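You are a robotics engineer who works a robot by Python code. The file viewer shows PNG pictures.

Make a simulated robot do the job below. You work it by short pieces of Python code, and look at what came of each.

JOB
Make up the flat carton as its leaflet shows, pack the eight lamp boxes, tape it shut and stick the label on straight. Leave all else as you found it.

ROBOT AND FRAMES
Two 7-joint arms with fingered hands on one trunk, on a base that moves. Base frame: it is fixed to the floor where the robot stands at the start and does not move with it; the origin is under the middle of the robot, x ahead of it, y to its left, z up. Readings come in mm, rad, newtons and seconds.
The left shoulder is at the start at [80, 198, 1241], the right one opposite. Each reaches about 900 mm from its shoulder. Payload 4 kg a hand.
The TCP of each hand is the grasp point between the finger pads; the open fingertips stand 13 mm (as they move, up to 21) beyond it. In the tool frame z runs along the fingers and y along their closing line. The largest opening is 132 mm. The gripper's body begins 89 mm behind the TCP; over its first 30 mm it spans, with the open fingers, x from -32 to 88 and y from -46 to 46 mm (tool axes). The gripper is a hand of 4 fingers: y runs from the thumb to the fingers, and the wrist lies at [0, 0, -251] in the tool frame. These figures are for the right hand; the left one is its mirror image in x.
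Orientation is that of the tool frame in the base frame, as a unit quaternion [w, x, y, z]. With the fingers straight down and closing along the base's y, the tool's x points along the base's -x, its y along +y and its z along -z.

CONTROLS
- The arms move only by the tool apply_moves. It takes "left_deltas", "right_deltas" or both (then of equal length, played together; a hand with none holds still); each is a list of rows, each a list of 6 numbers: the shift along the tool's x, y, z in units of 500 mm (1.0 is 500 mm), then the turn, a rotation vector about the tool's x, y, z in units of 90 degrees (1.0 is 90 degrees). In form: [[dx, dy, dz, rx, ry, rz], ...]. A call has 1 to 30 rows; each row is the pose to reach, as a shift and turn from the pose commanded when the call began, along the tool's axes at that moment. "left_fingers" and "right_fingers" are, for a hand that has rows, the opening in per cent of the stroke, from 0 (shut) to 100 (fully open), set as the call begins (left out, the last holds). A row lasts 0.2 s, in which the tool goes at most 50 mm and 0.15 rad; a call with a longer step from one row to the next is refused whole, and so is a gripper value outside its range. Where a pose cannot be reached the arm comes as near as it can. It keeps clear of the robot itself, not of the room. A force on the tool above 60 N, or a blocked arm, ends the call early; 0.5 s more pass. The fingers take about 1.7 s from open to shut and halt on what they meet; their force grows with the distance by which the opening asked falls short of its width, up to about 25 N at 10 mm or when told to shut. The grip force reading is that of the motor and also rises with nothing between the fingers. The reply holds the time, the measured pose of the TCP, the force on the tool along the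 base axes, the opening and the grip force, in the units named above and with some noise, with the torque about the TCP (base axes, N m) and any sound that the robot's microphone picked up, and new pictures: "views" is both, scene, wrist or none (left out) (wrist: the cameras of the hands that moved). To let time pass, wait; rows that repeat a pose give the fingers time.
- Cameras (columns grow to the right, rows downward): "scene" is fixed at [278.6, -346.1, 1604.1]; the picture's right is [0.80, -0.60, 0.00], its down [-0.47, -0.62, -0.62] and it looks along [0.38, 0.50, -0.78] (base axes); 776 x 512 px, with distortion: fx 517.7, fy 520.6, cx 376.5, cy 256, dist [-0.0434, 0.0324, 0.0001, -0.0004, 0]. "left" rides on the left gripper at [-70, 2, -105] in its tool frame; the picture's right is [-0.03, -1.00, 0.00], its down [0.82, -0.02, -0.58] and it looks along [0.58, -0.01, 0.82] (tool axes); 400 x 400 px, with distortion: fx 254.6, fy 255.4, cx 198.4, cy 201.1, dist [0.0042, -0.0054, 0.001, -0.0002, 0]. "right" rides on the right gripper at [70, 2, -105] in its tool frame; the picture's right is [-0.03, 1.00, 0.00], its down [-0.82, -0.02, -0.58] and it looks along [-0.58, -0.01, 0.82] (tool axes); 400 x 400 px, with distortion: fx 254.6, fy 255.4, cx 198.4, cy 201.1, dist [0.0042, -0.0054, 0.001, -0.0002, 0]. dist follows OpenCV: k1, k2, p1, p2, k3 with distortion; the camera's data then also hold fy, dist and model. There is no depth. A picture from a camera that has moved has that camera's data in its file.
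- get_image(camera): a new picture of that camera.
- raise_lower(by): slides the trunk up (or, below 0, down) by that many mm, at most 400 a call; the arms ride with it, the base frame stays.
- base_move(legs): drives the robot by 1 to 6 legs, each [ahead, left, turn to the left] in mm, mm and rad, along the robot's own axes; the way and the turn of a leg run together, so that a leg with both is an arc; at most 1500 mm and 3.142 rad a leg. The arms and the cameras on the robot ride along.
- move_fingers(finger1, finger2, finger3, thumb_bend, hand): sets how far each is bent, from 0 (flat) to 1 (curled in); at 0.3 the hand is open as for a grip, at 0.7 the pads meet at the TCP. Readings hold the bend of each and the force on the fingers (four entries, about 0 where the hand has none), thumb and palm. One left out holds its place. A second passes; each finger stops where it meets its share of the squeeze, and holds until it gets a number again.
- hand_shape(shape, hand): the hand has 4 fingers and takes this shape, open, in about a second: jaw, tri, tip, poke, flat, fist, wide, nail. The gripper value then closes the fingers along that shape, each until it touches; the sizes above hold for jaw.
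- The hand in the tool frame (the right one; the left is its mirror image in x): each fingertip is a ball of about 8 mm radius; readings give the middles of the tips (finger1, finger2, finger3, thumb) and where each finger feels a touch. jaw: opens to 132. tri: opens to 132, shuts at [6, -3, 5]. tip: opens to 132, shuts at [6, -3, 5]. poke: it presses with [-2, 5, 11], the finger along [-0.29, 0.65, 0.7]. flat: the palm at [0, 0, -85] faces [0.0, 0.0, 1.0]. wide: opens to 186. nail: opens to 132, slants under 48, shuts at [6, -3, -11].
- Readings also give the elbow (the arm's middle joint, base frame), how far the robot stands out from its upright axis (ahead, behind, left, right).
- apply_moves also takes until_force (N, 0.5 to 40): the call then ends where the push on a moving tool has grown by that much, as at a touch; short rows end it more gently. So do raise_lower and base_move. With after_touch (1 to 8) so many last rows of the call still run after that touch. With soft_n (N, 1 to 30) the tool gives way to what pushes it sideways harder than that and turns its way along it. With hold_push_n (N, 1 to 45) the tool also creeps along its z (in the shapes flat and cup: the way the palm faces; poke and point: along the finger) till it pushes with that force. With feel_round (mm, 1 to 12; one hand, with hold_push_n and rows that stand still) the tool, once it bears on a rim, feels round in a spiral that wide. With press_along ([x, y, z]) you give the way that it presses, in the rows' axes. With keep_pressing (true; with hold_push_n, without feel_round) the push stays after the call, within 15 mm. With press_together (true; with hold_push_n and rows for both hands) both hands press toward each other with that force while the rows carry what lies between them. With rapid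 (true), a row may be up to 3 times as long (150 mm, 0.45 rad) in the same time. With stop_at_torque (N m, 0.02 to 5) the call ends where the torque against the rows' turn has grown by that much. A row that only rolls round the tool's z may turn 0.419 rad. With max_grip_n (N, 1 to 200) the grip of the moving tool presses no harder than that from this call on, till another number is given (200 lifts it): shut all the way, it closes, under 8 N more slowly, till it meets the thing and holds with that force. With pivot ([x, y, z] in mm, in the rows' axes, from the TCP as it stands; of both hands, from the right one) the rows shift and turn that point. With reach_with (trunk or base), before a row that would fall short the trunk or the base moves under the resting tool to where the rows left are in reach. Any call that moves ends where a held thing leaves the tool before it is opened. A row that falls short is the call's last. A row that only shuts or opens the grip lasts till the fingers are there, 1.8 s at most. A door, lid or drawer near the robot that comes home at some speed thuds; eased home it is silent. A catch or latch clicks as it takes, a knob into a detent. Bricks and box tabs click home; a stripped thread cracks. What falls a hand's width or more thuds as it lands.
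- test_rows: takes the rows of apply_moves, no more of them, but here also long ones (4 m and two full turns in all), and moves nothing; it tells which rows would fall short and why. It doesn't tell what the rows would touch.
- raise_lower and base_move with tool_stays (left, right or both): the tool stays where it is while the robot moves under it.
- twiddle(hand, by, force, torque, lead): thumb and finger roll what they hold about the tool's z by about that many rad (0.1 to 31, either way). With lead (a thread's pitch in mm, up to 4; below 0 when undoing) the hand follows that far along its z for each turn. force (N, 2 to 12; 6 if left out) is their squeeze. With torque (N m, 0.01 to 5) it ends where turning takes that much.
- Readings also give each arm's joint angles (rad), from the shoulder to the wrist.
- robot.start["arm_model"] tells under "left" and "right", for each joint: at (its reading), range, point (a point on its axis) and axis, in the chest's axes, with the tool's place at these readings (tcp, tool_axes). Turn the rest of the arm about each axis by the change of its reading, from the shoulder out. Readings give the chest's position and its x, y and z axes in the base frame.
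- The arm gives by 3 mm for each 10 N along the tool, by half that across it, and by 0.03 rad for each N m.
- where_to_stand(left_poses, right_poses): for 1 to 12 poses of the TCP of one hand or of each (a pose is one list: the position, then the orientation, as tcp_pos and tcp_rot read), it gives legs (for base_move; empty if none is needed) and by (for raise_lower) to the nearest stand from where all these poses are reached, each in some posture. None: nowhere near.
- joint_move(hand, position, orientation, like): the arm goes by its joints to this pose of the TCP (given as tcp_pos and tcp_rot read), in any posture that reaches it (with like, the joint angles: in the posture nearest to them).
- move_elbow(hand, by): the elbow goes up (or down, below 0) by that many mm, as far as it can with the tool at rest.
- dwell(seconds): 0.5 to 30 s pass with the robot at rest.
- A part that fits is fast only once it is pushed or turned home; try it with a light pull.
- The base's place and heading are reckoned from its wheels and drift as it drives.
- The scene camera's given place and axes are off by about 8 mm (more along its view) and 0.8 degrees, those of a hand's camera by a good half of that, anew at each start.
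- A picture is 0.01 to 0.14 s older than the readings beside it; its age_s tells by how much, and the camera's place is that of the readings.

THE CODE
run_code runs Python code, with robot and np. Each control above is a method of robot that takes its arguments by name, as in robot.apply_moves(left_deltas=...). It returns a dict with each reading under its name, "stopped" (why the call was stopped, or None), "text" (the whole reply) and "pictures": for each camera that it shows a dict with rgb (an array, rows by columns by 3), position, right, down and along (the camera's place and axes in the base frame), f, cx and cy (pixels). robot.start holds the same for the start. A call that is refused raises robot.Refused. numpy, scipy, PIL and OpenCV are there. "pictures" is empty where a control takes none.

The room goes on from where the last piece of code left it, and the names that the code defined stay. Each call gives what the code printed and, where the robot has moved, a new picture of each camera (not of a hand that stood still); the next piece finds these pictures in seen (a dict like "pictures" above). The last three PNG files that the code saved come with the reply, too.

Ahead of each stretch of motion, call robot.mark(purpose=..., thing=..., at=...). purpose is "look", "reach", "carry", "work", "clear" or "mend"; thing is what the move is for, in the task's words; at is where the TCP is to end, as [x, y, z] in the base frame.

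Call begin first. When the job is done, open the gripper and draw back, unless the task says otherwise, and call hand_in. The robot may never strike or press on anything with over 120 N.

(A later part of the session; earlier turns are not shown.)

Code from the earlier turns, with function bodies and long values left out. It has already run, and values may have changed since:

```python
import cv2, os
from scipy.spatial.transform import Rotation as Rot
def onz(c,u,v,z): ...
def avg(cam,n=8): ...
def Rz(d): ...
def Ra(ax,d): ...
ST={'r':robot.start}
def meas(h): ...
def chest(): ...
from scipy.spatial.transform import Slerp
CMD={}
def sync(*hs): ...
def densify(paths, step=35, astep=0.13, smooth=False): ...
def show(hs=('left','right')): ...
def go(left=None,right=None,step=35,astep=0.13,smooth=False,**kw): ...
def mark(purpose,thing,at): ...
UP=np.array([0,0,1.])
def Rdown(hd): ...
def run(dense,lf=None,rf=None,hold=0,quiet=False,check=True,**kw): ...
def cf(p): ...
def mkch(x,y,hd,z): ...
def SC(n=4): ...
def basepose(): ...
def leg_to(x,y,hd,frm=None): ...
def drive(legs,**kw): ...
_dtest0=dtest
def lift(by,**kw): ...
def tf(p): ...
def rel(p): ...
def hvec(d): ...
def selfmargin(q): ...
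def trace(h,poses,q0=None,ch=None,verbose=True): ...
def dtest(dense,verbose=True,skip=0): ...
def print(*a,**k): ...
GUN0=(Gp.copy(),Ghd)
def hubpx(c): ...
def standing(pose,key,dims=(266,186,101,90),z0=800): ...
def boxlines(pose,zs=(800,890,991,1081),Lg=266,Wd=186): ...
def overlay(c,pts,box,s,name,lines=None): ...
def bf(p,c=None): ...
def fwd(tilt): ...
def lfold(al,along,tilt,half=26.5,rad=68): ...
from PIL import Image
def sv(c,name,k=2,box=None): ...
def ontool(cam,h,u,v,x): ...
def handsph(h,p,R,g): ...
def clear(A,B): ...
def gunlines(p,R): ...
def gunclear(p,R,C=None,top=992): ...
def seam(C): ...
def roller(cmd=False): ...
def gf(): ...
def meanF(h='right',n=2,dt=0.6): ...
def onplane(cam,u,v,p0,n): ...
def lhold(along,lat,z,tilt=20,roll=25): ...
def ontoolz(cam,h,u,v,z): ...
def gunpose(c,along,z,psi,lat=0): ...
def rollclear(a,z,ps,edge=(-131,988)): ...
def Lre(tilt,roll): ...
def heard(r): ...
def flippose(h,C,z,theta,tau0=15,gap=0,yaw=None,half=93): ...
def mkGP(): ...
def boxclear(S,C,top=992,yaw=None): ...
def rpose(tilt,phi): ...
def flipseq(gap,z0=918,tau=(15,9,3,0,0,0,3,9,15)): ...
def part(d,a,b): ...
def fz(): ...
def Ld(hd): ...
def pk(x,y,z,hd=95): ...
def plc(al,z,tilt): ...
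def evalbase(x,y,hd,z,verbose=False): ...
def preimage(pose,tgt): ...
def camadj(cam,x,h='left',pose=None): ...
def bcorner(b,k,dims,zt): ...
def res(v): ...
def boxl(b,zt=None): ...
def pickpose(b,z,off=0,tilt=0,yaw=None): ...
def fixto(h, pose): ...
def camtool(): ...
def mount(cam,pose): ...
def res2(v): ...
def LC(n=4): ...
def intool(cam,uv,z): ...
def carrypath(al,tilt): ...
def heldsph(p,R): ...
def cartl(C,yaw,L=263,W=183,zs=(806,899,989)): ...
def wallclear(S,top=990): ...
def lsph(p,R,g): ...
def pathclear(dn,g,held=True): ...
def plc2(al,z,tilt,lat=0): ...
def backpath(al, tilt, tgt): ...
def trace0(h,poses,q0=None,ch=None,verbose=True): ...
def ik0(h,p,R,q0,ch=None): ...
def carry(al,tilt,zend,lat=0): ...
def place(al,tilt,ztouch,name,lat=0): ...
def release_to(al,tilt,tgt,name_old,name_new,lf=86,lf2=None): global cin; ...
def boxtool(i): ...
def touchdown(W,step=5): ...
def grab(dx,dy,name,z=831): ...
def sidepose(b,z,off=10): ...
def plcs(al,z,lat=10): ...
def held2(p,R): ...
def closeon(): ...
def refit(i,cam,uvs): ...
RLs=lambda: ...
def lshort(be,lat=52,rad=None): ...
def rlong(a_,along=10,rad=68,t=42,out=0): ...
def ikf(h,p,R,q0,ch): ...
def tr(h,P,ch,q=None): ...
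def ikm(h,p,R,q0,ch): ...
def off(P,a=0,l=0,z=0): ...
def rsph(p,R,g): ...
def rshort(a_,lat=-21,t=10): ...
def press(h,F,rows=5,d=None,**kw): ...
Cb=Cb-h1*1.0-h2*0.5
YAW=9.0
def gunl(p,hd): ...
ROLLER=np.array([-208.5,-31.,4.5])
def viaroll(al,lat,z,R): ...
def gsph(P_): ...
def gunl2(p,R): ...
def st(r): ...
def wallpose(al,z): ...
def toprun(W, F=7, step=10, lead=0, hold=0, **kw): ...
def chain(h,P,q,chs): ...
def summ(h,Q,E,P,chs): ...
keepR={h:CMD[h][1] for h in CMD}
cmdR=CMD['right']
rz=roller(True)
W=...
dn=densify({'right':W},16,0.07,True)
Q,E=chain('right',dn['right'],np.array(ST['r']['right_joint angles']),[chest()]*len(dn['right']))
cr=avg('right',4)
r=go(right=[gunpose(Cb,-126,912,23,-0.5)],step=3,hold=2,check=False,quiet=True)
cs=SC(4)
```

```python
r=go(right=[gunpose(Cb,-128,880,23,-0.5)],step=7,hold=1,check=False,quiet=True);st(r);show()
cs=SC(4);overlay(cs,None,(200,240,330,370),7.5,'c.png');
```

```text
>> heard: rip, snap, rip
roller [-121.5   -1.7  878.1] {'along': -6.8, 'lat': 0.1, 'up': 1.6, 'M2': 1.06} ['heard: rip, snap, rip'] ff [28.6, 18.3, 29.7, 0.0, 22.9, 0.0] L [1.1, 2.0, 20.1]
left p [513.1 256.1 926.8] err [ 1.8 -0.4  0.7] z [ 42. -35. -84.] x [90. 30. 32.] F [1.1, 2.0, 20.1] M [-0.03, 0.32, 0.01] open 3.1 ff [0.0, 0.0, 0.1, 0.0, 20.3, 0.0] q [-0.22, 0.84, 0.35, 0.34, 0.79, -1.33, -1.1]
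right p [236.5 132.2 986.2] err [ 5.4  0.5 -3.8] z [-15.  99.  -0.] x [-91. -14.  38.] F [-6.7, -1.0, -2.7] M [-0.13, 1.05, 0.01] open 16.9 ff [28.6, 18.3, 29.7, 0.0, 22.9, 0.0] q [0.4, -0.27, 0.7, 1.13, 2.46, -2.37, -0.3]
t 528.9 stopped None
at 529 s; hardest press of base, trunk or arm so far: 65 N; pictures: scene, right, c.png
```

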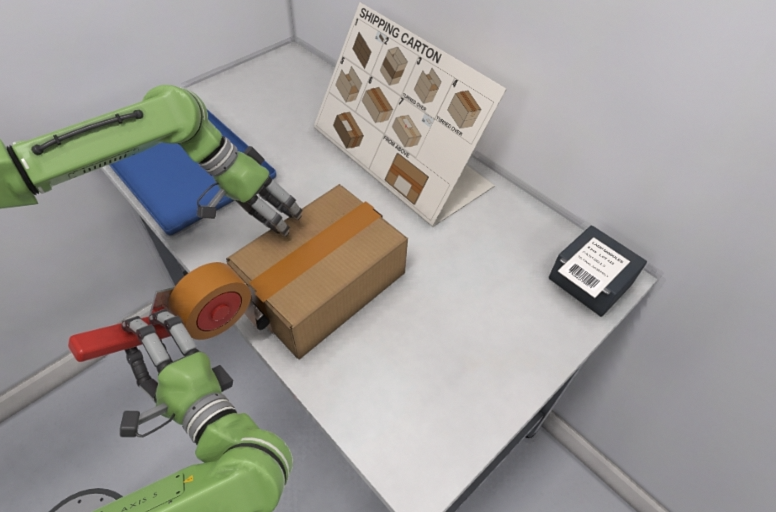

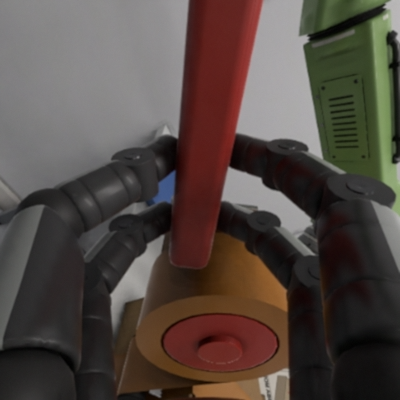

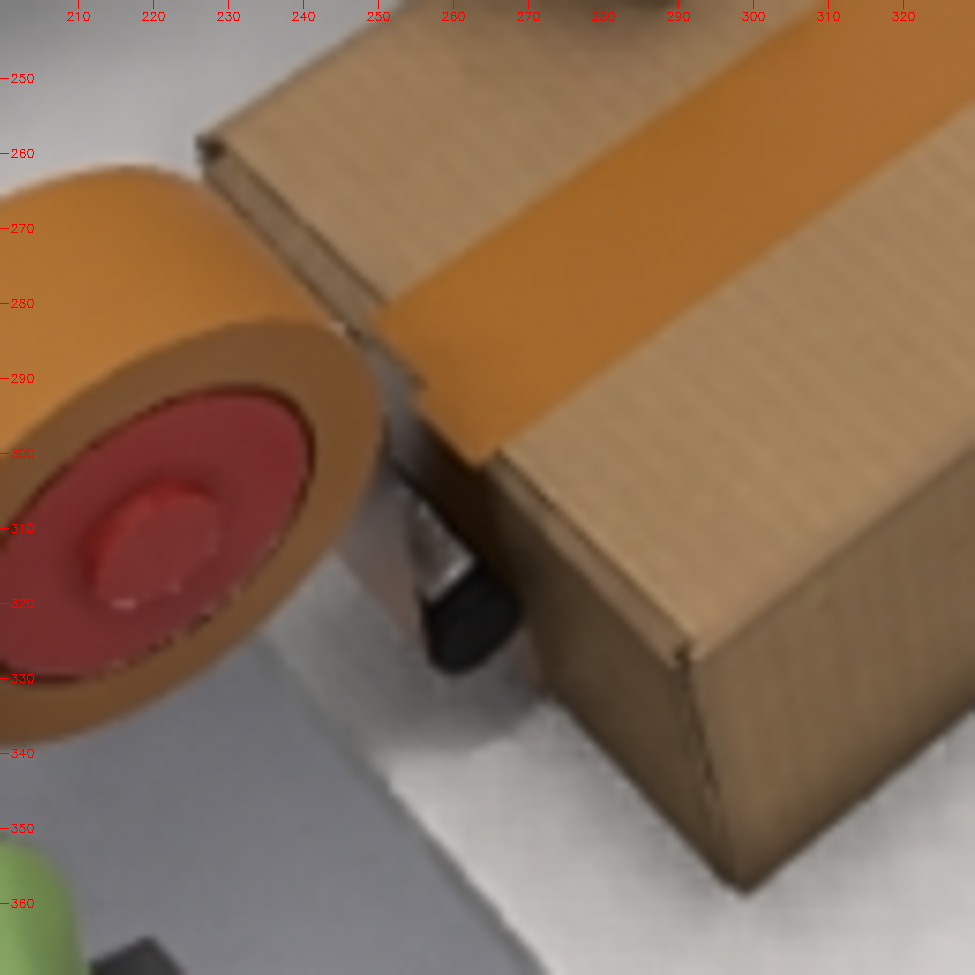

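```python
cs=SC(12)
overlay(cs,None,(535,210,665,330),8,'a.png');
overlay(cs,None,(370,90,500,225),7.5,'b.png');
for nm,uv in dict(a=(589,238),b=(630,259),c=(596,296.5),d=(557,274)).items():
    print(nm,[np.round(onz(cs,*uv,z)) for z in (850,875)])
```

```text
a [array([992., -79., 850.]), array([968., -88., 875.])]
b [array([1013., -159.,  850.]), array([ 988., -165.,  875.])]
c [array([ 893., -174.,  850.]), array([ 872., -180.,  875.])]
d [array([ 875., -100.,  850.]), array([ 855., -108.,  875.])]
at 529 s; hardest press of base, trunk or arm so far: 65 N; pictures: a.png, b.png
```

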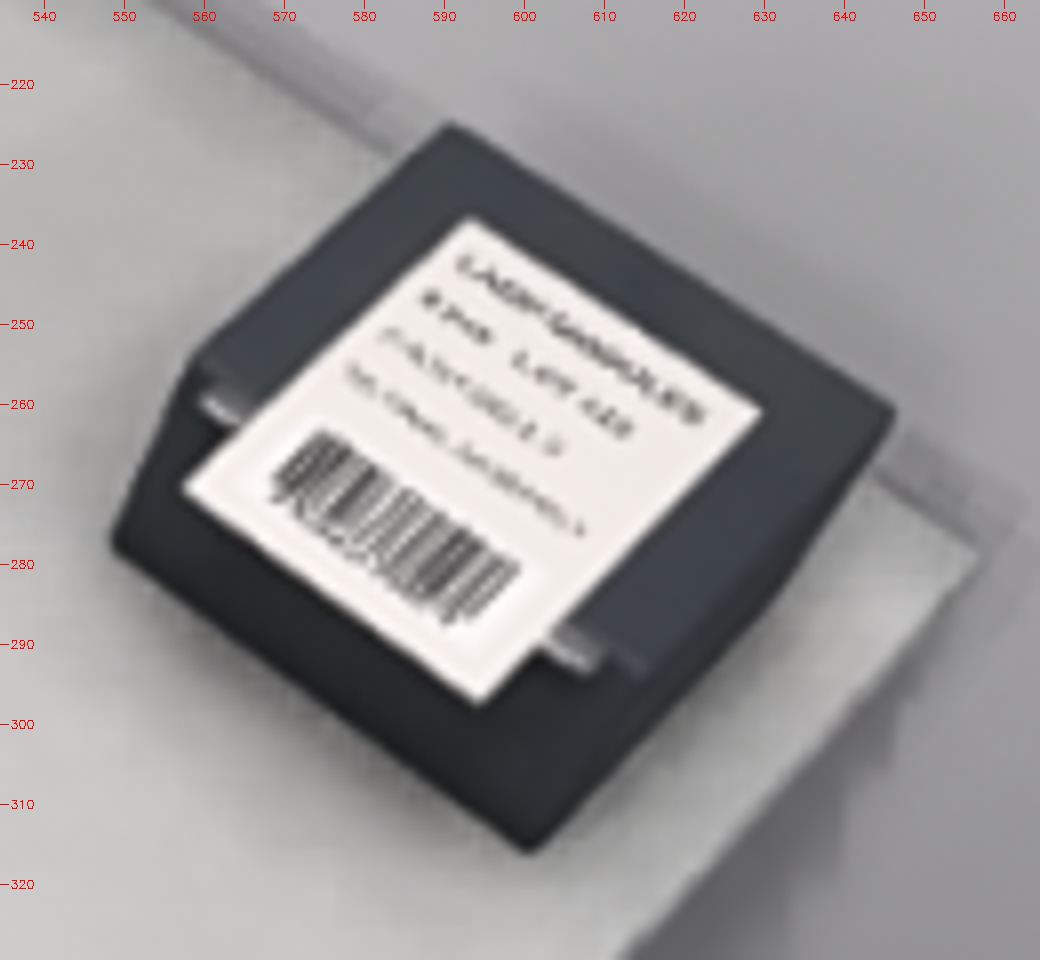

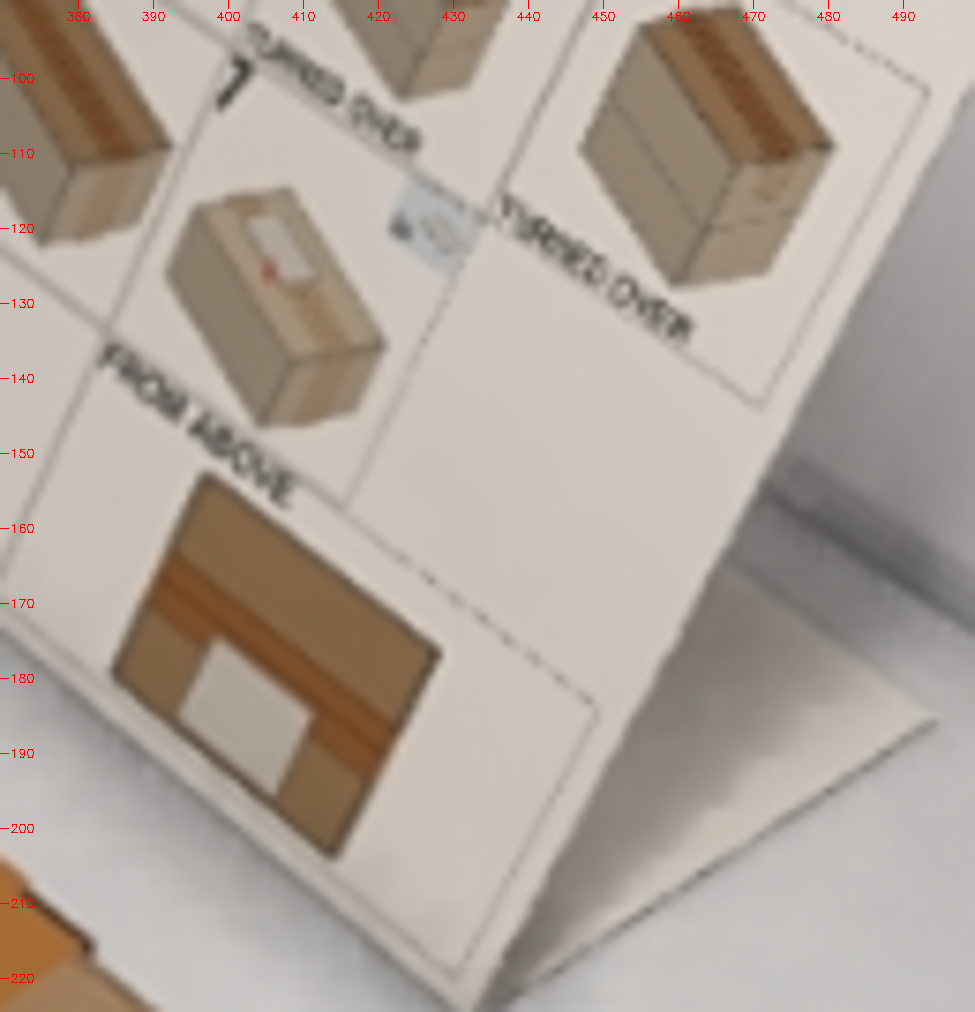

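```python
def rel(x,y,z):
    bx,by,hd=basepose();return np.array([bx,by,0])+Rz(np.degrees(hd))@np.array([x,y,z],float)
HD=np.degrees(basepose()[2])
RC=(rel(560,-365,1010),Rdown(HD-32))
def Rpsi(ps): return gunpose(Cb,0,0,ps)[1]
slR=Slerp([0,1],Rot.from_matrix([Rpsi(70),RC[1]]))
WR=[gunpose(Cb,-160,890,25,-1),(np.array([232,110,1035.]),Rpsi(45)),(np.array([275,60,1075.]),Rpsi(70)),(np.array([345,-20,1070.]),slR(0.4).as_matrix()),(RC[0]+np.array([-12,15,20]),slR(0.85).as_matrix()),RC]
pL=meas('left')[0];RL_=CMD['left'][1];CMD['left']=(pL,RL_)
LT=(rel(440,-40,1000),fwd(18));slL=Slerp([0,1],Rot.from_matrix([RL_,LT[1]]))
WL=[CMD['left']]*3+[(pL+UP*45,RL_),(LT[0]+np.array([50,35,0]),slL(0.8).as_matrix()),LT]
dn=densify({'left':WL,'right':WR},35,0.13,True)
for Pl,Pr in list(zip(dn['left'],dn['right']))[::2]:
    S=lsph(*Pl,9);print(np.round(bf(Pl[0],Cb)),np.round(bf(Pr[0]+Pr[1]@ROLLER,Cb)),gunclear(*Pr,top=904),clear(S,gsph(Pr))[0],boxclear(S,Cb,904))
print(len(dn['left']),_dtest0(dn));tr('right',dn['right'][::3]+[RC],chest());tr('left',dn['left'][12::3]+[LT],chest())
```

```text
[-10.  74. 927.] [-161.   -1.  890.] (15, 79, 395) 75.9 -2
[-10.  74. 927.] [-178.  -15.  871.] (32, 60, 399) 81.5 -2
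[-10.  74. 927.] [-200.  -40.  866.] (52, 54, 412) 100.5 -2
[-10.  74. 927.] [-230.  -75.  869.] (65, 58, 999) 132.8 -2
[-10.  74. 931.] [-252. -117.  864.] (56, 51, 999) 172.1 2
[-10.  74. 943.] [-277. -153.  867.] (71, 50, 999) 208.5 14
[-10.  74. 957.] [-303. -179.  875.] (107, 56, 999) 238.6 28
[-10.  74. 969.] [-328. -196.  891.] (142, 68, 999) 247.4 41
[-22.  74. 978.] [-349. -206.  910.] (161, 84, 999) 248.3 49
[-70.  76. 986.] [-363. -208.  930.] (168, 102, 999) 230.8 58
[-138.   77.  993.] [-370. -203.  950.] (172, 120, 999) 228.6 68
[-206.   75.  998.] [-369. -192.  969.] (174, 139, 999) 228.5 98
[-259.   70. 1000.] [-360. -177.  988.] (173, 158, 999) 203.4 133
[-295.   54. 1000.] [-343. -158. 1001.] (169, 172, 999) 150.4 162
28 True
right [-336.   -6. 1007.] q [  43  -41   78  125  252 -243  -14] e 0 m 0.18 elb [ -60.  -71. 1026.] wr [ 243. -122. 1007.]
right [-308.  -29. 1038.] q [  46  -33   87  115  259 -250   35] e 0 m 0.25 elb [ -27.  -79. 1039.] wr [ 274. -141. 1038.]
right [-278.  -80. 1075.] q [  55  -19   95   97  279 -270   94] e 0 m 0.39 elb [  18.  -98. 1062.] wr [ 312. -186. 1075.]
right [-255. -117. 1074.] q [  65  -26  100  108  249 -247  106] e 0 m 0.26 elb [   3. -104. 1063.] wr [ 284. -219. 1105.]
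right [-235. -148. 1072.] q [  70  -33  108  120  218 -230  126] e 0 m 0.15 elb [  -9. -103. 1067.] wr [ 260. -229. 1147.]
right [-216. -177. 1069.] q [  68  -36  117  127  189 -224  154] e 0 m 0.13 elb [  -8. -102. 1077.] wr [ 251. -219. 1195.]
right [-198. -205. 1060.] q [  61  -33  125  124  161 -226  186] e 0 m 0.22 elb [   9. -102. 1093.] wr [ 265. -195. 1235.]
right [-180. -230. 1046.] q [  51  -21  131  108  136 -235  219] e 0 m 0.37 elb [  39.  -98. 1115.] wr [ 302. -164. 1261.]
right [-167. -251. 1029.] q [  41   -2  131   82  117 -247  252] e 0 m 0.56 elb [  79.  -91. 1144.] wr [ 355. -132. 1271.]
right [-158. -267. 1010.] q [  33   26  120   51  104 -257  284] e 0 m 0.84 elb [ 125.  -82. 1178.] wr [ 420. -104. 1261.]
right [-158. -267. 1010.] q [  33   26  120   51  104 -257  284] e 0 m 0.84 elb [ 125.  -82. 1178.] wr [ 420. -104. 1261.]
left [-10.  74. 957.] q [ -22   85   42   33   80 -142 -104] e 0 m 1.76 elb [ 107.  328. 1198.] wr [ 413.  341. 1171.]
left [-11.  74. 974.] q [ -22   83   48   33   79 -148 -100] e 0 m 1.75 elb [ 106.  326. 1203.] wr [ 412.  338. 1190.]
left [-70.  76. 986.] q [ -28   46   86   52   76 -174  -79] e 0 m 1.42 elb [  56.  311. 1166.] wr [ 360.  306. 1212.]
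left [-173.   76.  996.] q [ -37   -3  124   80   76 -202  -58] e 0 m 1.01 elb [ -25.  297. 1131.] wr [ 264.  266. 1229.]
left [-259.   70. 1000.] q [ -51  -37  144  101   72 -219  -40] e 0 m 0.73 elb [ -88.  290. 1119.] wr [ 187.  221. 1238.]
left [-311.   44. 1000.] q [ -68  -50  152  106   66 -229  -23] e 0 m 0.60 elb [-115.  282. 1120.] wr [ 144.  167. 1239.]
left [-311.   44. 1000.] q [ -68  -50  152  106   66 -229  -23] e 0 m 0.60 elb [-115.  282. 1120.] wr [ 144.  167. 1239.]
at 529 s; hardest press of base, trunk or arm so far: 65 N; pictures: scene
```

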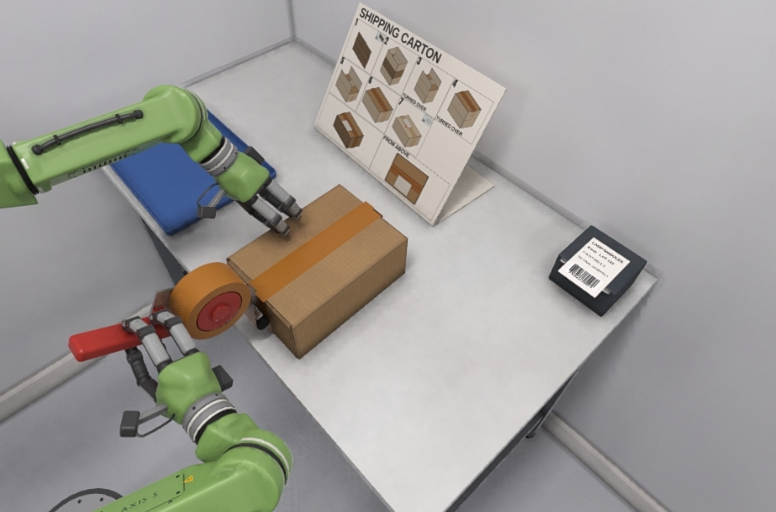

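```python
RC=(rel(590,-375,1005),Rdown(HD-18));slR=Slerp([0,1],Rot.from_matrix([Rpsi(72),RC[1]]))
WR=[gunpose(Cb,-160,890,25,-1),(np.array([238,128,1040.]),Rpsi(47)),(np.array([246,122,1085.]),Rpsi(72)),(np.array([320,35,1090.]),slR(0.3).as_matrix()),(np.array([405,-45,1060.]),slR(0.68).as_matrix()),RC]
LT=(rel(450,-30,990),fwd(18));slL=Slerp([0,1],Rot.from_matrix([RL_,LT[1]]))
WL=[CMD['left']]*3+[(pL+UP*45,RL_),(LT[0]+np.array([90,55,0]),slL(0.65).as_matrix()),LT]
dn=densify({'left':WL,'right':WR},35,0.13,True)
for Pl,Pr in list(zip(dn['left'],dn['right']))[::2]:
    S=lsph(*Pl,9);print(np.round(bf(Pl[0],Cb)),np.round(bf(Pr[0]+Pr[1]@ROLLER,Cb)),gunclear(*Pr,top=904),clear(S,gsph(Pr))[0],boxclear(S,Cb,904))
print(len(dn['left']),_dtest0(dn));tr('right',dn['right'][::3]+[RC],chest());print(trace('right',dn['right'][::2],verbose=False))
```

```text
[-10.  74. 927.] [-161.   -1.  889.] (15, 79, 395) 75.8 -2
[-10.  74. 927.] [-172.   -4.  871.] (26, 60, 396) 68.1 -2
[-10.  74. 927.] [-205.   -6.  868.] (56, 57, 422) 71.4 -2
[-10.  74. 927.] [-253.  -11.  877.] (84, 66, 466) 83.7 -2
[-10.  74. 935.] [-279.  -52.  877.] (79, 63, 999) 120.8 7
[-10.  74. 957.] [-294. -111.  884.] (72, 67, 999) 172.3 28
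[-10.  74. 972.] [-310. -160.  898.] (98, 77, 999) 212.2 44
[-42.  78. 980.] [-327. -189.  915.] (135, 91, 999) 208.6 52
[-110.   86.  986.] [-340. -208.  933.] (156, 105, 999) 197.6 58
[-180.   93.  989.] [-348. -218.  952.] (161, 123, 999) 217.6 79
[-224.   94.  990.] [-351. -220.  972.] (168, 142, 999) 238.7 102
[-260.   84.  990.] [-346. -215.  988.] (171, 158, 999) 245.9 127
[-290.   65.  990.] [-334. -206.  998.] (173, 169, 999) 209.1 152
26 True
right [-336.   -6. 1007.] q [  43  -41   78  125  252 -243  -14] e 0 m 0.18 elb [ -60.  -71. 1027.] wr [ 243. -121. 1007.]
right [-301.  -10. 1041.] q [  41  -33   86  116  251 -239   29] e 0 m 0.25 elb [ -26.  -76. 1039.] wr [ 278. -120. 1041.]
right [-295.  -16. 1084.] q [  42  -36   99  115  255 -240   79] e 0 m 0.23 elb [ -18.  -78. 1053.] wr [ 284. -125. 1084.]
right [-271.  -56. 1089.] q [  52  -43  110  124  232 -229  104] e 0 m 0.15 elb [ -28.  -83. 1061.] wr [ 261. -161. 1128.]
right [-234. -116. 1090.] q [  61  -39  120  123  209 -228  134] e 0 m 0.15 elb [ -11.  -94. 1078.] wr [ 261. -192. 1182.]
right [-202. -157. 1082.] q [  58  -32  127  119  181 -228  163] e 0 m 0.24 elb [  12. -100. 1096.] wr [ 274. -187. 1230.]
right [-172. -195. 1066.] q [  51  -18  131  105  153 -234  193] e 0 m 0.40 elb [  45. -100. 1119.] wr [ 309. -165. 1263.]
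right [-149. -230. 1046.] q [  42    3  127   83  128 -244  221] e 0 m 0.61 elb [  86.  -94. 1146.] wr [ 360. -137. 1278.]
right [-132. -263. 1016.] q [  35   32  109   58  106 -250  246] e 0 m 0.90 elb [ 136.  -86. 1174.] wr [ 427. -112. 1266.]
right [-127. -274. 1005.] q [  33   44   99   50   98 -249  253] e 0 m 1.02 elb [ 154.  -84. 1184.] wr [ 452. -105. 1256.]
(array([ 0.3,  0.3,  1.4,  0. ,  0.8, -2.1,  2.2]), -0.1, 0.0)
at 529 s; hardest press of base, trunk or arm so far: 65 N; pictures: scene
```

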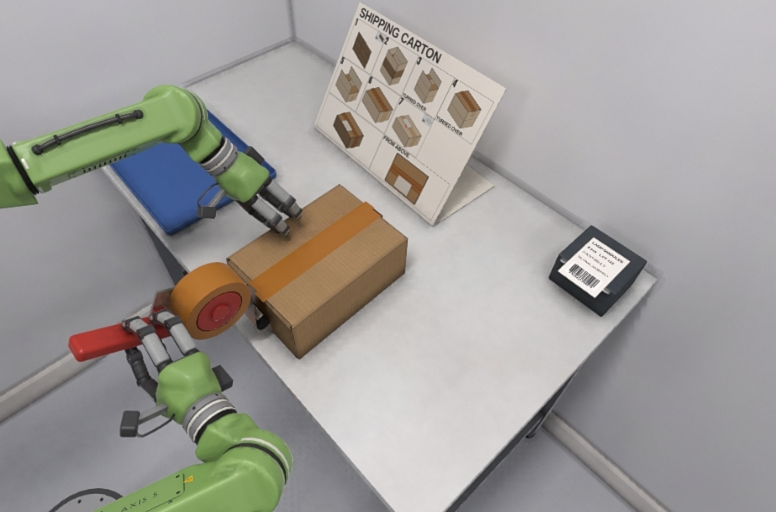

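```python
WR[3]=(np.array([335,35,1090.]),WR[3][1]);WR[2]=(np.array([252,122,1085.]),Rpsi(75))
dn=densify({'left':WL,'right':WR},35,0.13,True)
assert _dtest0(dn) and min(gunclear(*P_,top=904)[0] for P_ in dn['right'][3:])>15
mark('clear','cut the tape and draw back from the carton',RC[0])
r=run(dn,check=False);st(r)
cl=LC(6);im=np.clip(cl['rgb'].astype(float)*1.5,0,255).astype(np.uint8);Image.fromarray(im).resize((1000,1000),Image.BICUBIC).save('a.png')
cs=SC(6);overlay(cs,None,(210,170,430,370),4.6,'c.png');
```

```text
>> heard: snap
left p [223.5 186.5 973.1] err [ -3.8  -5.  -16.9] z [ 31.   4. -95.] x [94. 16. 31.] F [-0.5, 0.0, 0.5] M [-0.03, -0.01, 0.0] open 2.3 ff [0.0, 0.1, 0.1, 0.1, 0.0, 0.0] q [-0.66, -0.58, 1.54, 1.04, 0.58, -2.14, -0.32]
right p [ 457.9 -106.9 1005.6] err [ 6.  -1.4  0.6] z [   5.    1. -100.] x [100.  -6.   5.] F [0.2, -0.2, -4.7] M [0.1, -0.37, -0.02] open 17.4 ff [25.3, 21.7, 21.5, 0.0, 25.3, 0.0] q [0.34, 0.38, 1.09, 0.46, 0.93, -2.4, 2.46]
t 534.8 stopped None
roller [-317.8 -201.4  991.9] {'along': 0.2, 'lat': -0.2, 'up': -0.4, 'M2': -0.38} ['heard: snap'] ff [25.3, 21.7, 21.5, 0.0, 25.3, 0.0] L [-0.5, 0.0, 0.5]
at 535 s; hardest press of base, trunk or arm so far: 65 N; pictures: scene, right, left, a.png, c.png
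```

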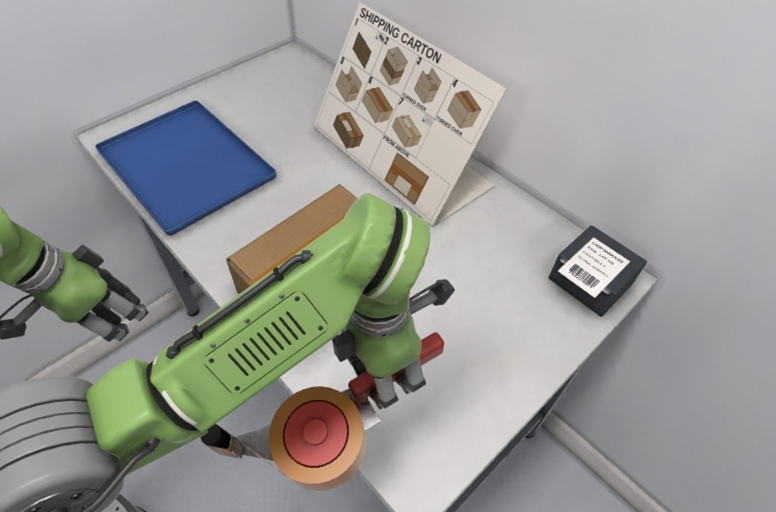

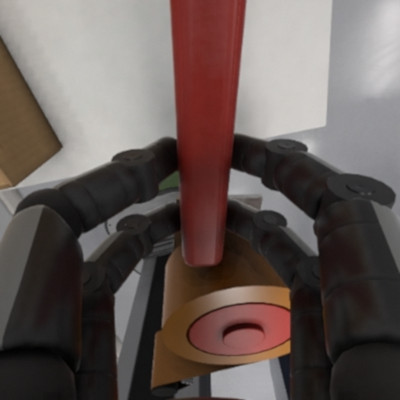

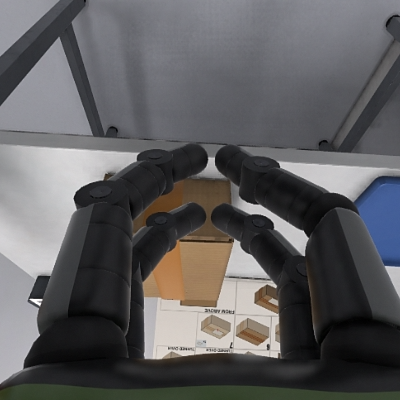

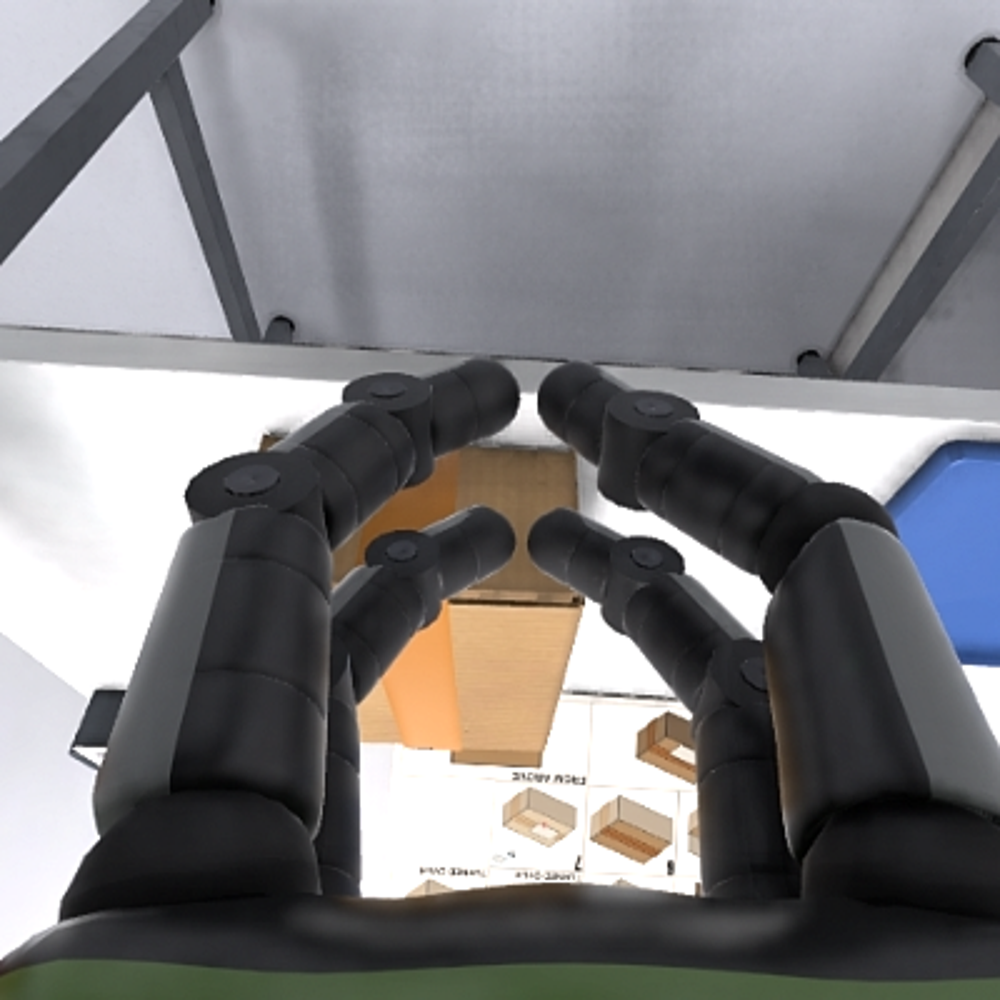

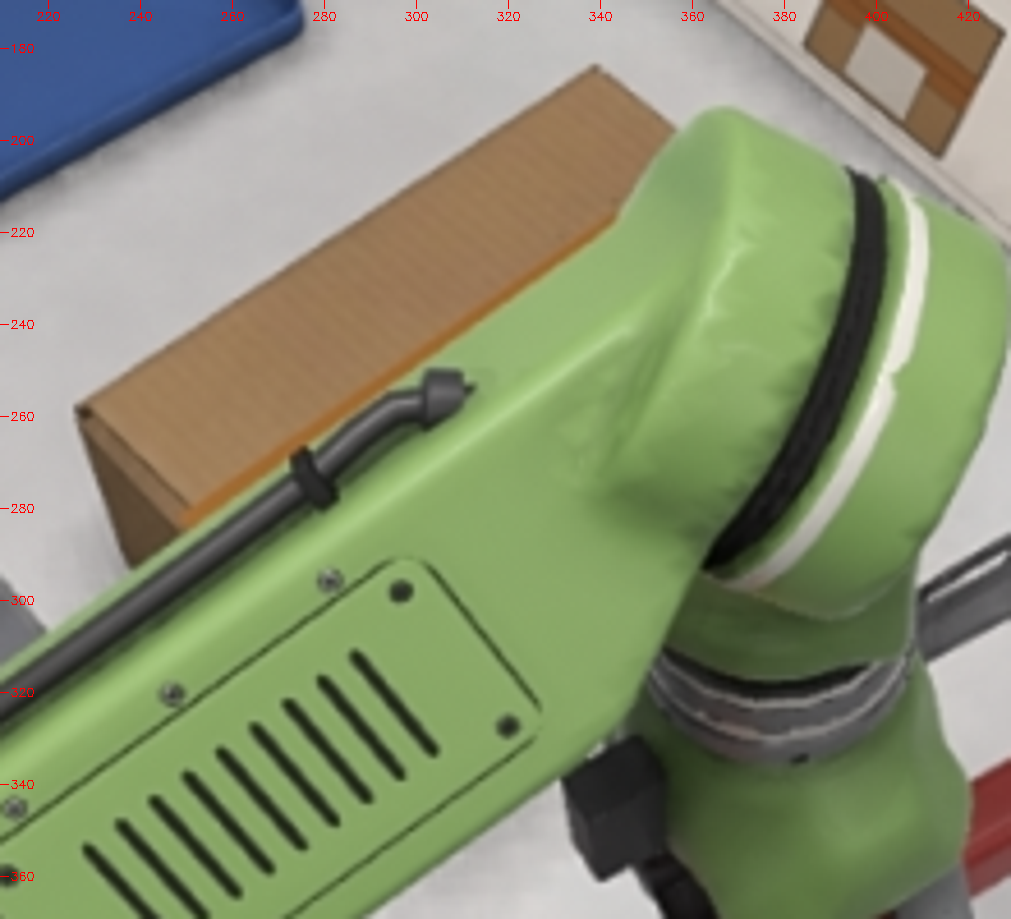

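```python
sync()
def arcposes(frm,leg,n=10):
    x,y,h=frm;out=[]
    for t in np.linspace(0,1,n+1)[1:]:
        a,b,w=np.array(leg)*t
        if abs(w)<1e-6: dx,dy=a,b
        else: dx,dy=(a*np.sin(w)-b*(1-np.cos(w)))/w,(a*(1-np.cos(w))+b*np.sin(w))/w
        out.append((x+dx*np.cos(h)-dy*np.sin(h),y+dx*np.sin(h)+dy*np.cos(h),h+w))
    return out
def image(pose,tgt):
    x,y,hd=basepose();Q=Rz(np.degrees(tgt[2]-hd));return (np.array([tgt[0],tgt[1],0])+Q@(pose[0]-np.array([x,y,0])),Q@pose[1])
def leafclear(S):
    m=(S[:,1]>140-S[:,3])&(S[:,1]<610+S[:,3])&(S[:,2]<1090+S[:,3])
    return round(((785+(S[m,2]-800)*0.55-S[m,0])*0.87-S[m,3]).min()) if m.any() else 999
b0=basepose();mid=(-40,370,np.radians(33));legs=[leg_to(mid[0],mid[1],33),leg_to(150,542,49.5,mid)]
for bp in arcposes(b0,legs[0],4)+arcposes(mid,legs[1],6):
    Pr=image(meas('right'),bp);Pl=image(meas('left'),bp);S=gsph(Pr);S2=lsph(*Pl,9)
    print(np.round(bp[:2]),round(np.degrees(bp[2])),np.round(Pr[0]),np.round(Pl[0]),leafclear(S),boxclear(S,Cb,904),boxclear(S2,Cb,904),round(S2[:,1].max()))
```

```text
[-160.  166.] 20 [ 523.    7. 1006.] [266. 281. 973.] 999 75 115 322
[-115.  231.] 24 [ 578.  126. 1006.] [301. 379. 973.] 251 59 143 419
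[-75. 299.] 29 [ 625.  248. 1006.] [328. 479. 973.] 164 57 207 518
[-40. 370.] 33 [ 661.  374. 1006.] [348. 581. 973.] 134 60 289 619
[ -5. 395.] 36 [ 695.  433. 1006.] [372. 624. 973.] 105 67 324 661
[ 29. 421.] 38 [ 726.  493. 1006.] [394. 668. 973.] 79 99 362 704
[ 61. 449.] 41 [ 754.  554. 1006.] [414. 714. 973.] 56 149 401 748
[ 92. 479.] 44 [ 780.  617. 1006.] [432. 760. 973.] 70 208 442 793
[122. 510.] 47 [ 802.  681. 1006.] [448. 807. 973.] 81 270 480 839
[150. 542.] 49 [ 821.  745. 1006.] [462. 854. 973.] 999 333 519 886
at 535 s; hardest press of base, trunk or arm so far: 65 N; pictures: none, as the robot has not moved
```

```python
mark('carry','tape gun back to its place',[825,862,833])
r=drive(legs);show()
cs=SC(6);overlay(cs,None,(210,170,430,370),4.6,'c.png');
def gunpts(p,R): return p+np.array([[-99,29,-23],[-208.5,-31,-21],[85,0,-12]])@R.T
overlay(cs,np.vstack([gunpts(*meas('right')),meas('right')[0]]),(100,0,400,200),3.4,'a.png');
print([np.round(onz(cs,*uv,z)) for uv,z in [((255.5,72),856),((208.5,81),854),((298,43),845)]]);print(np.round(gunpts(GUN0[0],Rdown(GUN0[1]))))
```

```text
base 154 550 49.8 [148.1, 546.3, 0.868] None [685.0, 275.0, 334.0, 442.0]
left p [464.  865.2 970.8] err [0. 0. 0.] z [ 23.  21. -95.] x [68. 66. 31.] F [0.9, -0.2, -0.8] M [0.01, -0.06, -0.01] open 2.3 ff [0.0, 0.1, 0.1, 0.1, 0.0, 0.1] q [-0.66, -0.58, 1.54, 1.04, 0.58, -2.14, -0.32]
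right p [ 822.8  758.  1004.5] err [0. 0. 0.] z [   2.    2. -100.] x [85. 52.  3.] F [0.3, 0.1, -3.7] M [0.2, -0.3, -0.05] open 17.0 ff [23.7, 21.6, 21.1, 0.0, 23.9, 0.0] q [0.34, 0.4, 1.08, 0.44, 0.93, -2.41, 2.47]
t 539.2 stopped None
[array([745., 798., 856.]), array([631., 837., 854.]), array([918., 873., 845.])]
[[738. 807. 856.]
 [616. 834. 854.]
 [907. 886. 845.]]
at 539 s; hardest press of base, trunk or arm so far: 65 N; pictures: scene, right, left, c.png, a.png
```

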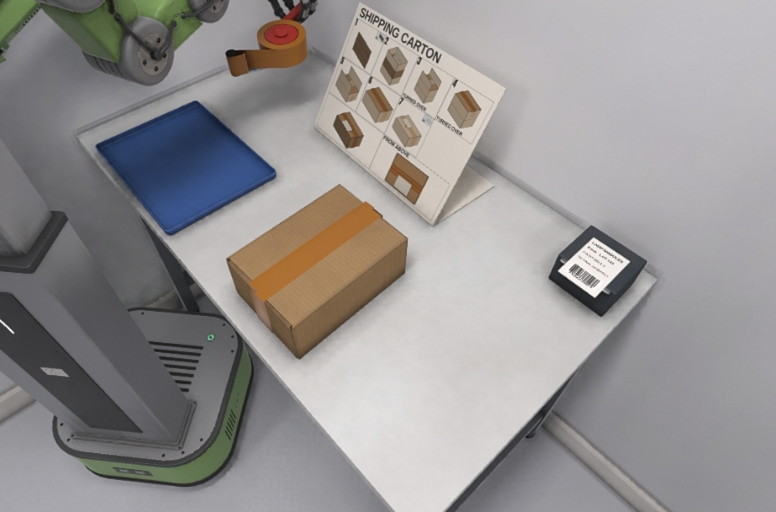

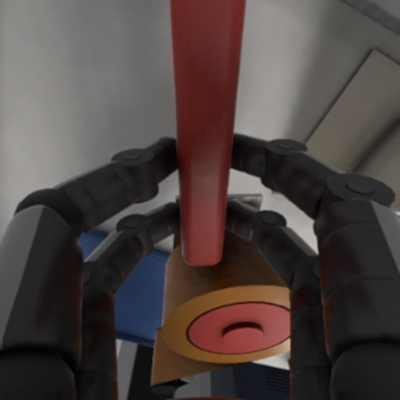

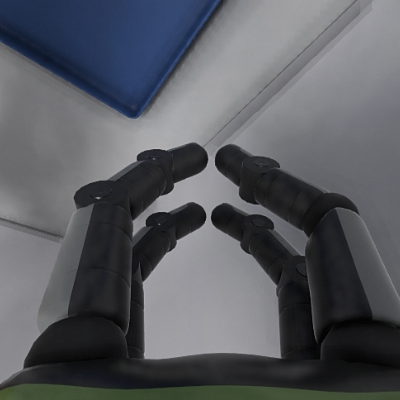

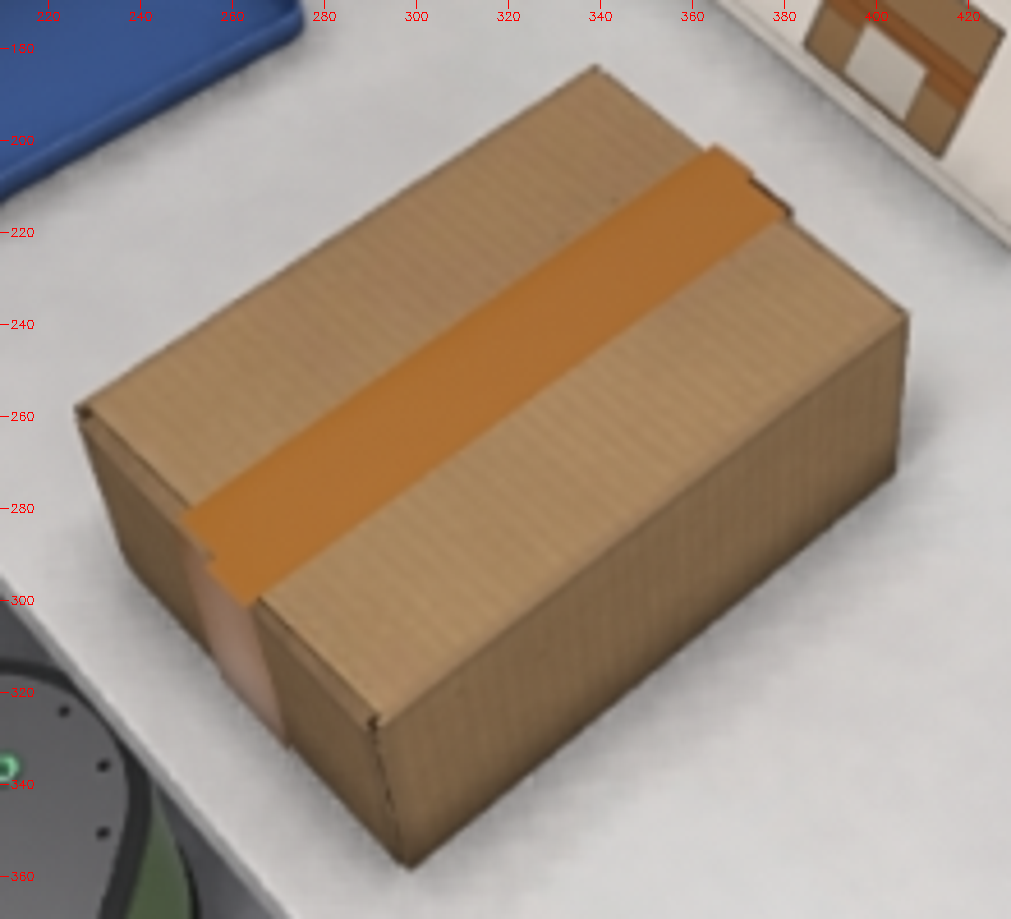

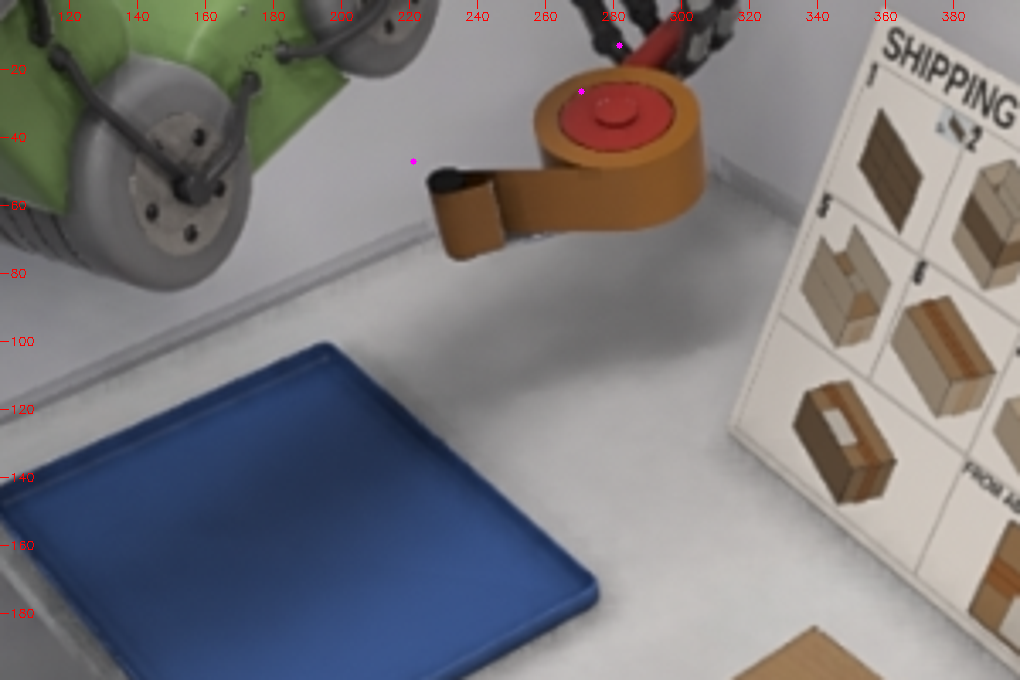

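```python
p,R=meas('right');sag=Ra([0,1,0],0) if False else Rot.from_rotvec([0,np.radians(3.4),0]).as_matrix()
print(sag@np.array([-200,0,0.]))
G=p+np.array([[-99,29,-23],[-208.5,-31,-21]])@sag.T@R.T
S_=np.array([onz(cs,281,33.5,G[0][2]),onz(cs,231,52.5,G[1][2])]);print(np.round(G),np.round(S_),np.round(G-S_))
offs=(G-S_).mean(0)
O_=np.array([onz(cs,*uv,z) for uv,z in [((255.5,72),856),((208.5,81),854),((298,43),845)]])
Lc=np.array([[-99,29],[-208.5,-31],[85,0]])*[1,-1]
def fit2(A,B):
    a=A-A.mean(0);b=B-B.mean(0);t=np.arctan2((a[:,0]*b[:,1]-a[:,1]*b[:,0]).sum(),(a*b).sum());Q=np.array([[np.cos(t),-np.sin(t)],[np.sin(t),np.cos(t)]]);return B.mean(0)-Q@A.mean(0),np.degrees(t)
t_,a_=fit2(Lc,O_[:,:2]);print(t_,a_)
GT=np.r_[t_+offs[:2],834];GH=a_+1.5;print(GT,GH)
RG=Rdown(GH)@sag.T;print(RG[:,0])
print(tr('right',[(GT+UP*105,RG)],chest()),tr('right',[(GT,RG),(GT+UP*80,RG)],mkch(*chest()[0][:2],49.8,chest()[0][2]-95)))
```

```text
[-199.6    0.    11.9]
[[ 752.  681. 1019.]
 [ 628.  675. 1008.]] [[ 761.  650. 1019.]
 [ 643.  664. 1008.]] [[ -8.  31.   0.]
 [-15.  11.   0.]]
[837.  852.7] 13.192874200572257
[825.2 873.4 834. ] 14.692874200572257
[ 1.   0.3 -0.1]
right [395. 635. 939.] q [  18  110   17   28   67 -197  264] e 0 m 1.69 elb [ 604.  685. 1230.] wr [ 840.  877. 1190.]
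right [395. 635. 834.] q [  18  112   12   29   65 -193  262] e 0 m 1.71 elb [ 605.  685. 1134.] wr [ 840.  877. 1085.]
right [395. 635. 914.] q [  18  107   42   17   76 -213  274] e 0 m 1.67 elb [ 602.  683. 1171.] wr [ 840.  877. 1165.]
[ 0.2  1.1  0.2  0.3  0.7 -2.   2.6] [ 0.2  1.1  0.4  0.2  0.8 -2.1  2.7]
at 539 s; hardest press of base, trunk or arm so far: 65 N; pictures: none, as the robot has not moved
```

```python
GT=np.array([817,864,834.]);GH=15.5;RG=Rdown(GH)@sag.T
mark('carry','tape gun back to its place',GT)
p,R=meas('right');sl=Slerp([0,1],Rot.from_matrix([R,RG]))
r=go(right=[(np.array([815,835,985.]),sl(0.75).as_matrix()),(GT+UP*122,RG)],smooth=True,step=30)
r=lift(-105);show()
cs=SC(5);overlay(cs,None,(150,0,350,130),5,'a.png');
im=cv2.imread('a.png')
for u,v_ in [(255.5,72),(208.5,81),(298,43)]: cv2.circle(im,(int((u-150+.5)*5),int((v_+.5)*5)),5,(0,255,0),2)
cv2.imwrite('a.png',im)
```

```text
right p [813.8 863.1 957.9] err [-3.2 -0.9  1.9] z [  -5.   -2. -100.] x [96. 27. -6.] F [-0.6, -0.6, -5.2] M [0.17, -0.35, 0.04] open 17.0 ff [24.0, 22.3, 21.6, 0.0, 24.6, 0.0] q [0.18, 0.89, 0.52, 0.23, 0.73, -2.08, 2.69]
t 541.4 stopped None
chest [ 151.9  547.6 1221.2] None
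left p [462.4 865.1 867.2] err [0. 0. 0.] z [ 23.  21. -95.] x [68. 66. 31.] F [0.1, -0.6, -0.2] M [0.01, 0.0, -0.01] open 2.3 ff [0.0, 0.0, 0.0, 0.1, 0.0, 0.1] q [-0.66, -0.57, 1.52, 1.06, 0.58, -2.14, -0.32]
right p [814.3 862.2 853.2] err [0. 0. 0.] z [  -5.   -2. -100.] x [96. 27. -5.] F [0.7, 0.7, -4.4] M [0.2, -0.33, -0.03] open 17.1 ff [23.6, 23.4, 22.5, 0.0, 24.5, 0.0] q [0.18, 0.88, 0.49, 0.29, 0.74, -2.11, 2.7]
t 543.1 stopped None
at 543 s; hardest press of base, trunk or arm so far: 65 N; pictures: scene, right, left, a.png
```

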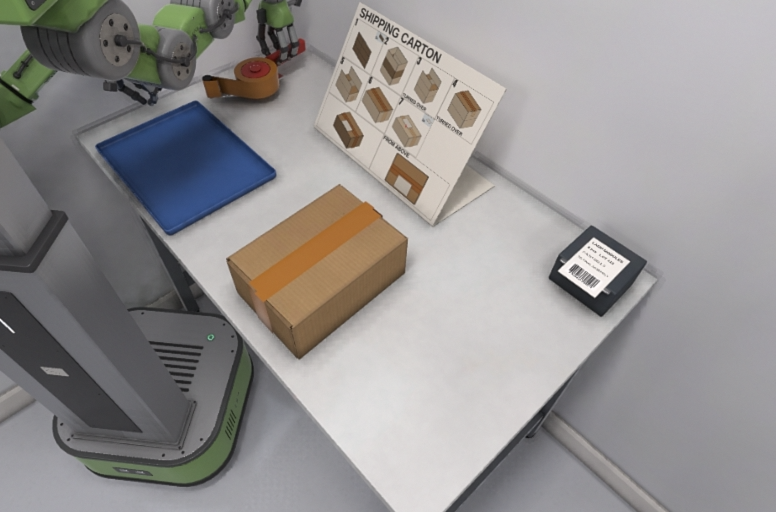

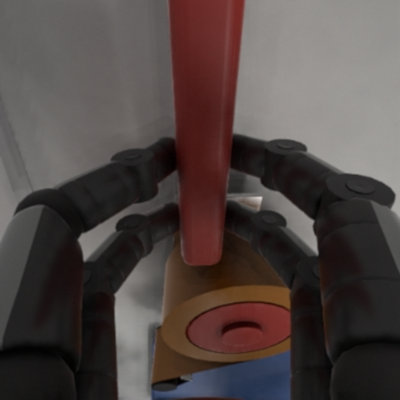

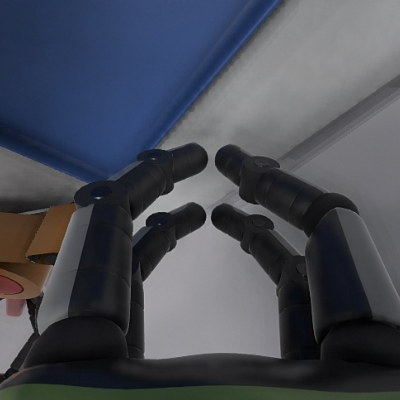

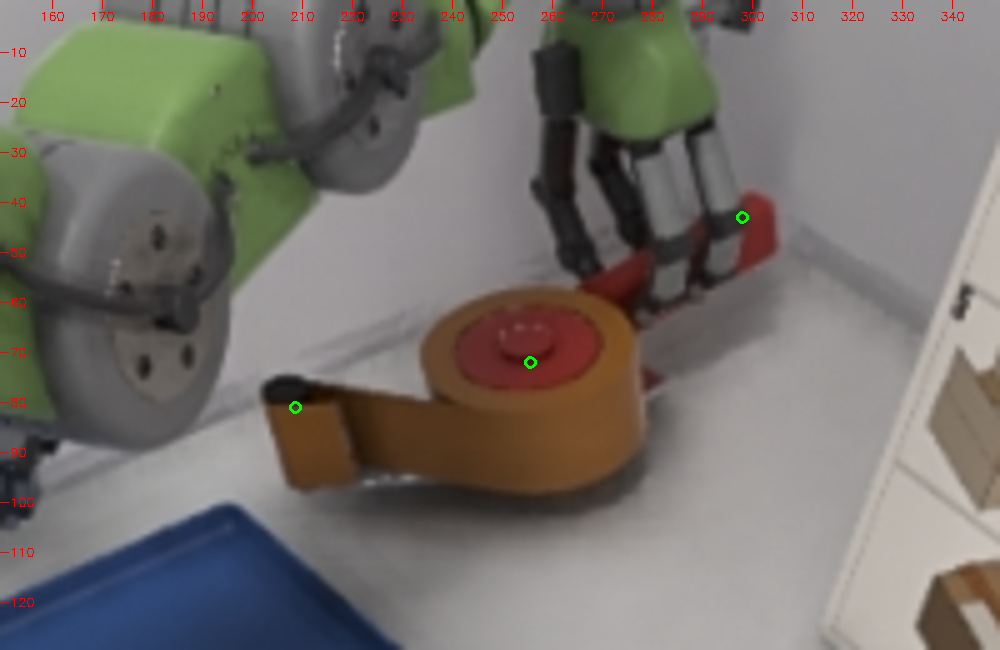

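```python
p,R=CMD['right'];q=p+np.array([2,2,0.]);q[2]=828
r=go(right=[(q,R)],step=5,until_force=4,check=False)
print(meanF('right',1))
```

```text
>> stopped in row 6 (right hand): the force on the tool changed by as much as was asked; the commanded pose now lies on the row's line, as far along as the tool got
STOP: stopped in row 6 (right hand): the force on the tool changed by as much as was asked; the commanded pose now lies on the row's line, as far along as the tool got
right p [814.9 863.6 833.6] err [0. 0. 0.] z [  -6.   -2. -100.] x [96. 27. -6.] F [-0.2, -0.6, -3.3] M [0.11, -0.22, -0.02] open 16.6 ff [22.2, 24.1, 23.1, 0.0, 23.3, 0.0] q [0.18, 0.94, 0.38, 0.28, 0.7, -2.03, 2.66]
t 545.0 stopped stopped in row 6 (right hand): the force on the tool changed by as much as was asked; the commanded pose now lies on the row's line, as far along as the tool got
(array([ 0. ,  0.7, -2.8]), array([ 0.1, -0.2,  0. ]))
at 546 s; hardest press of base, trunk or arm so far: 65 N; pictures: scene, right
```

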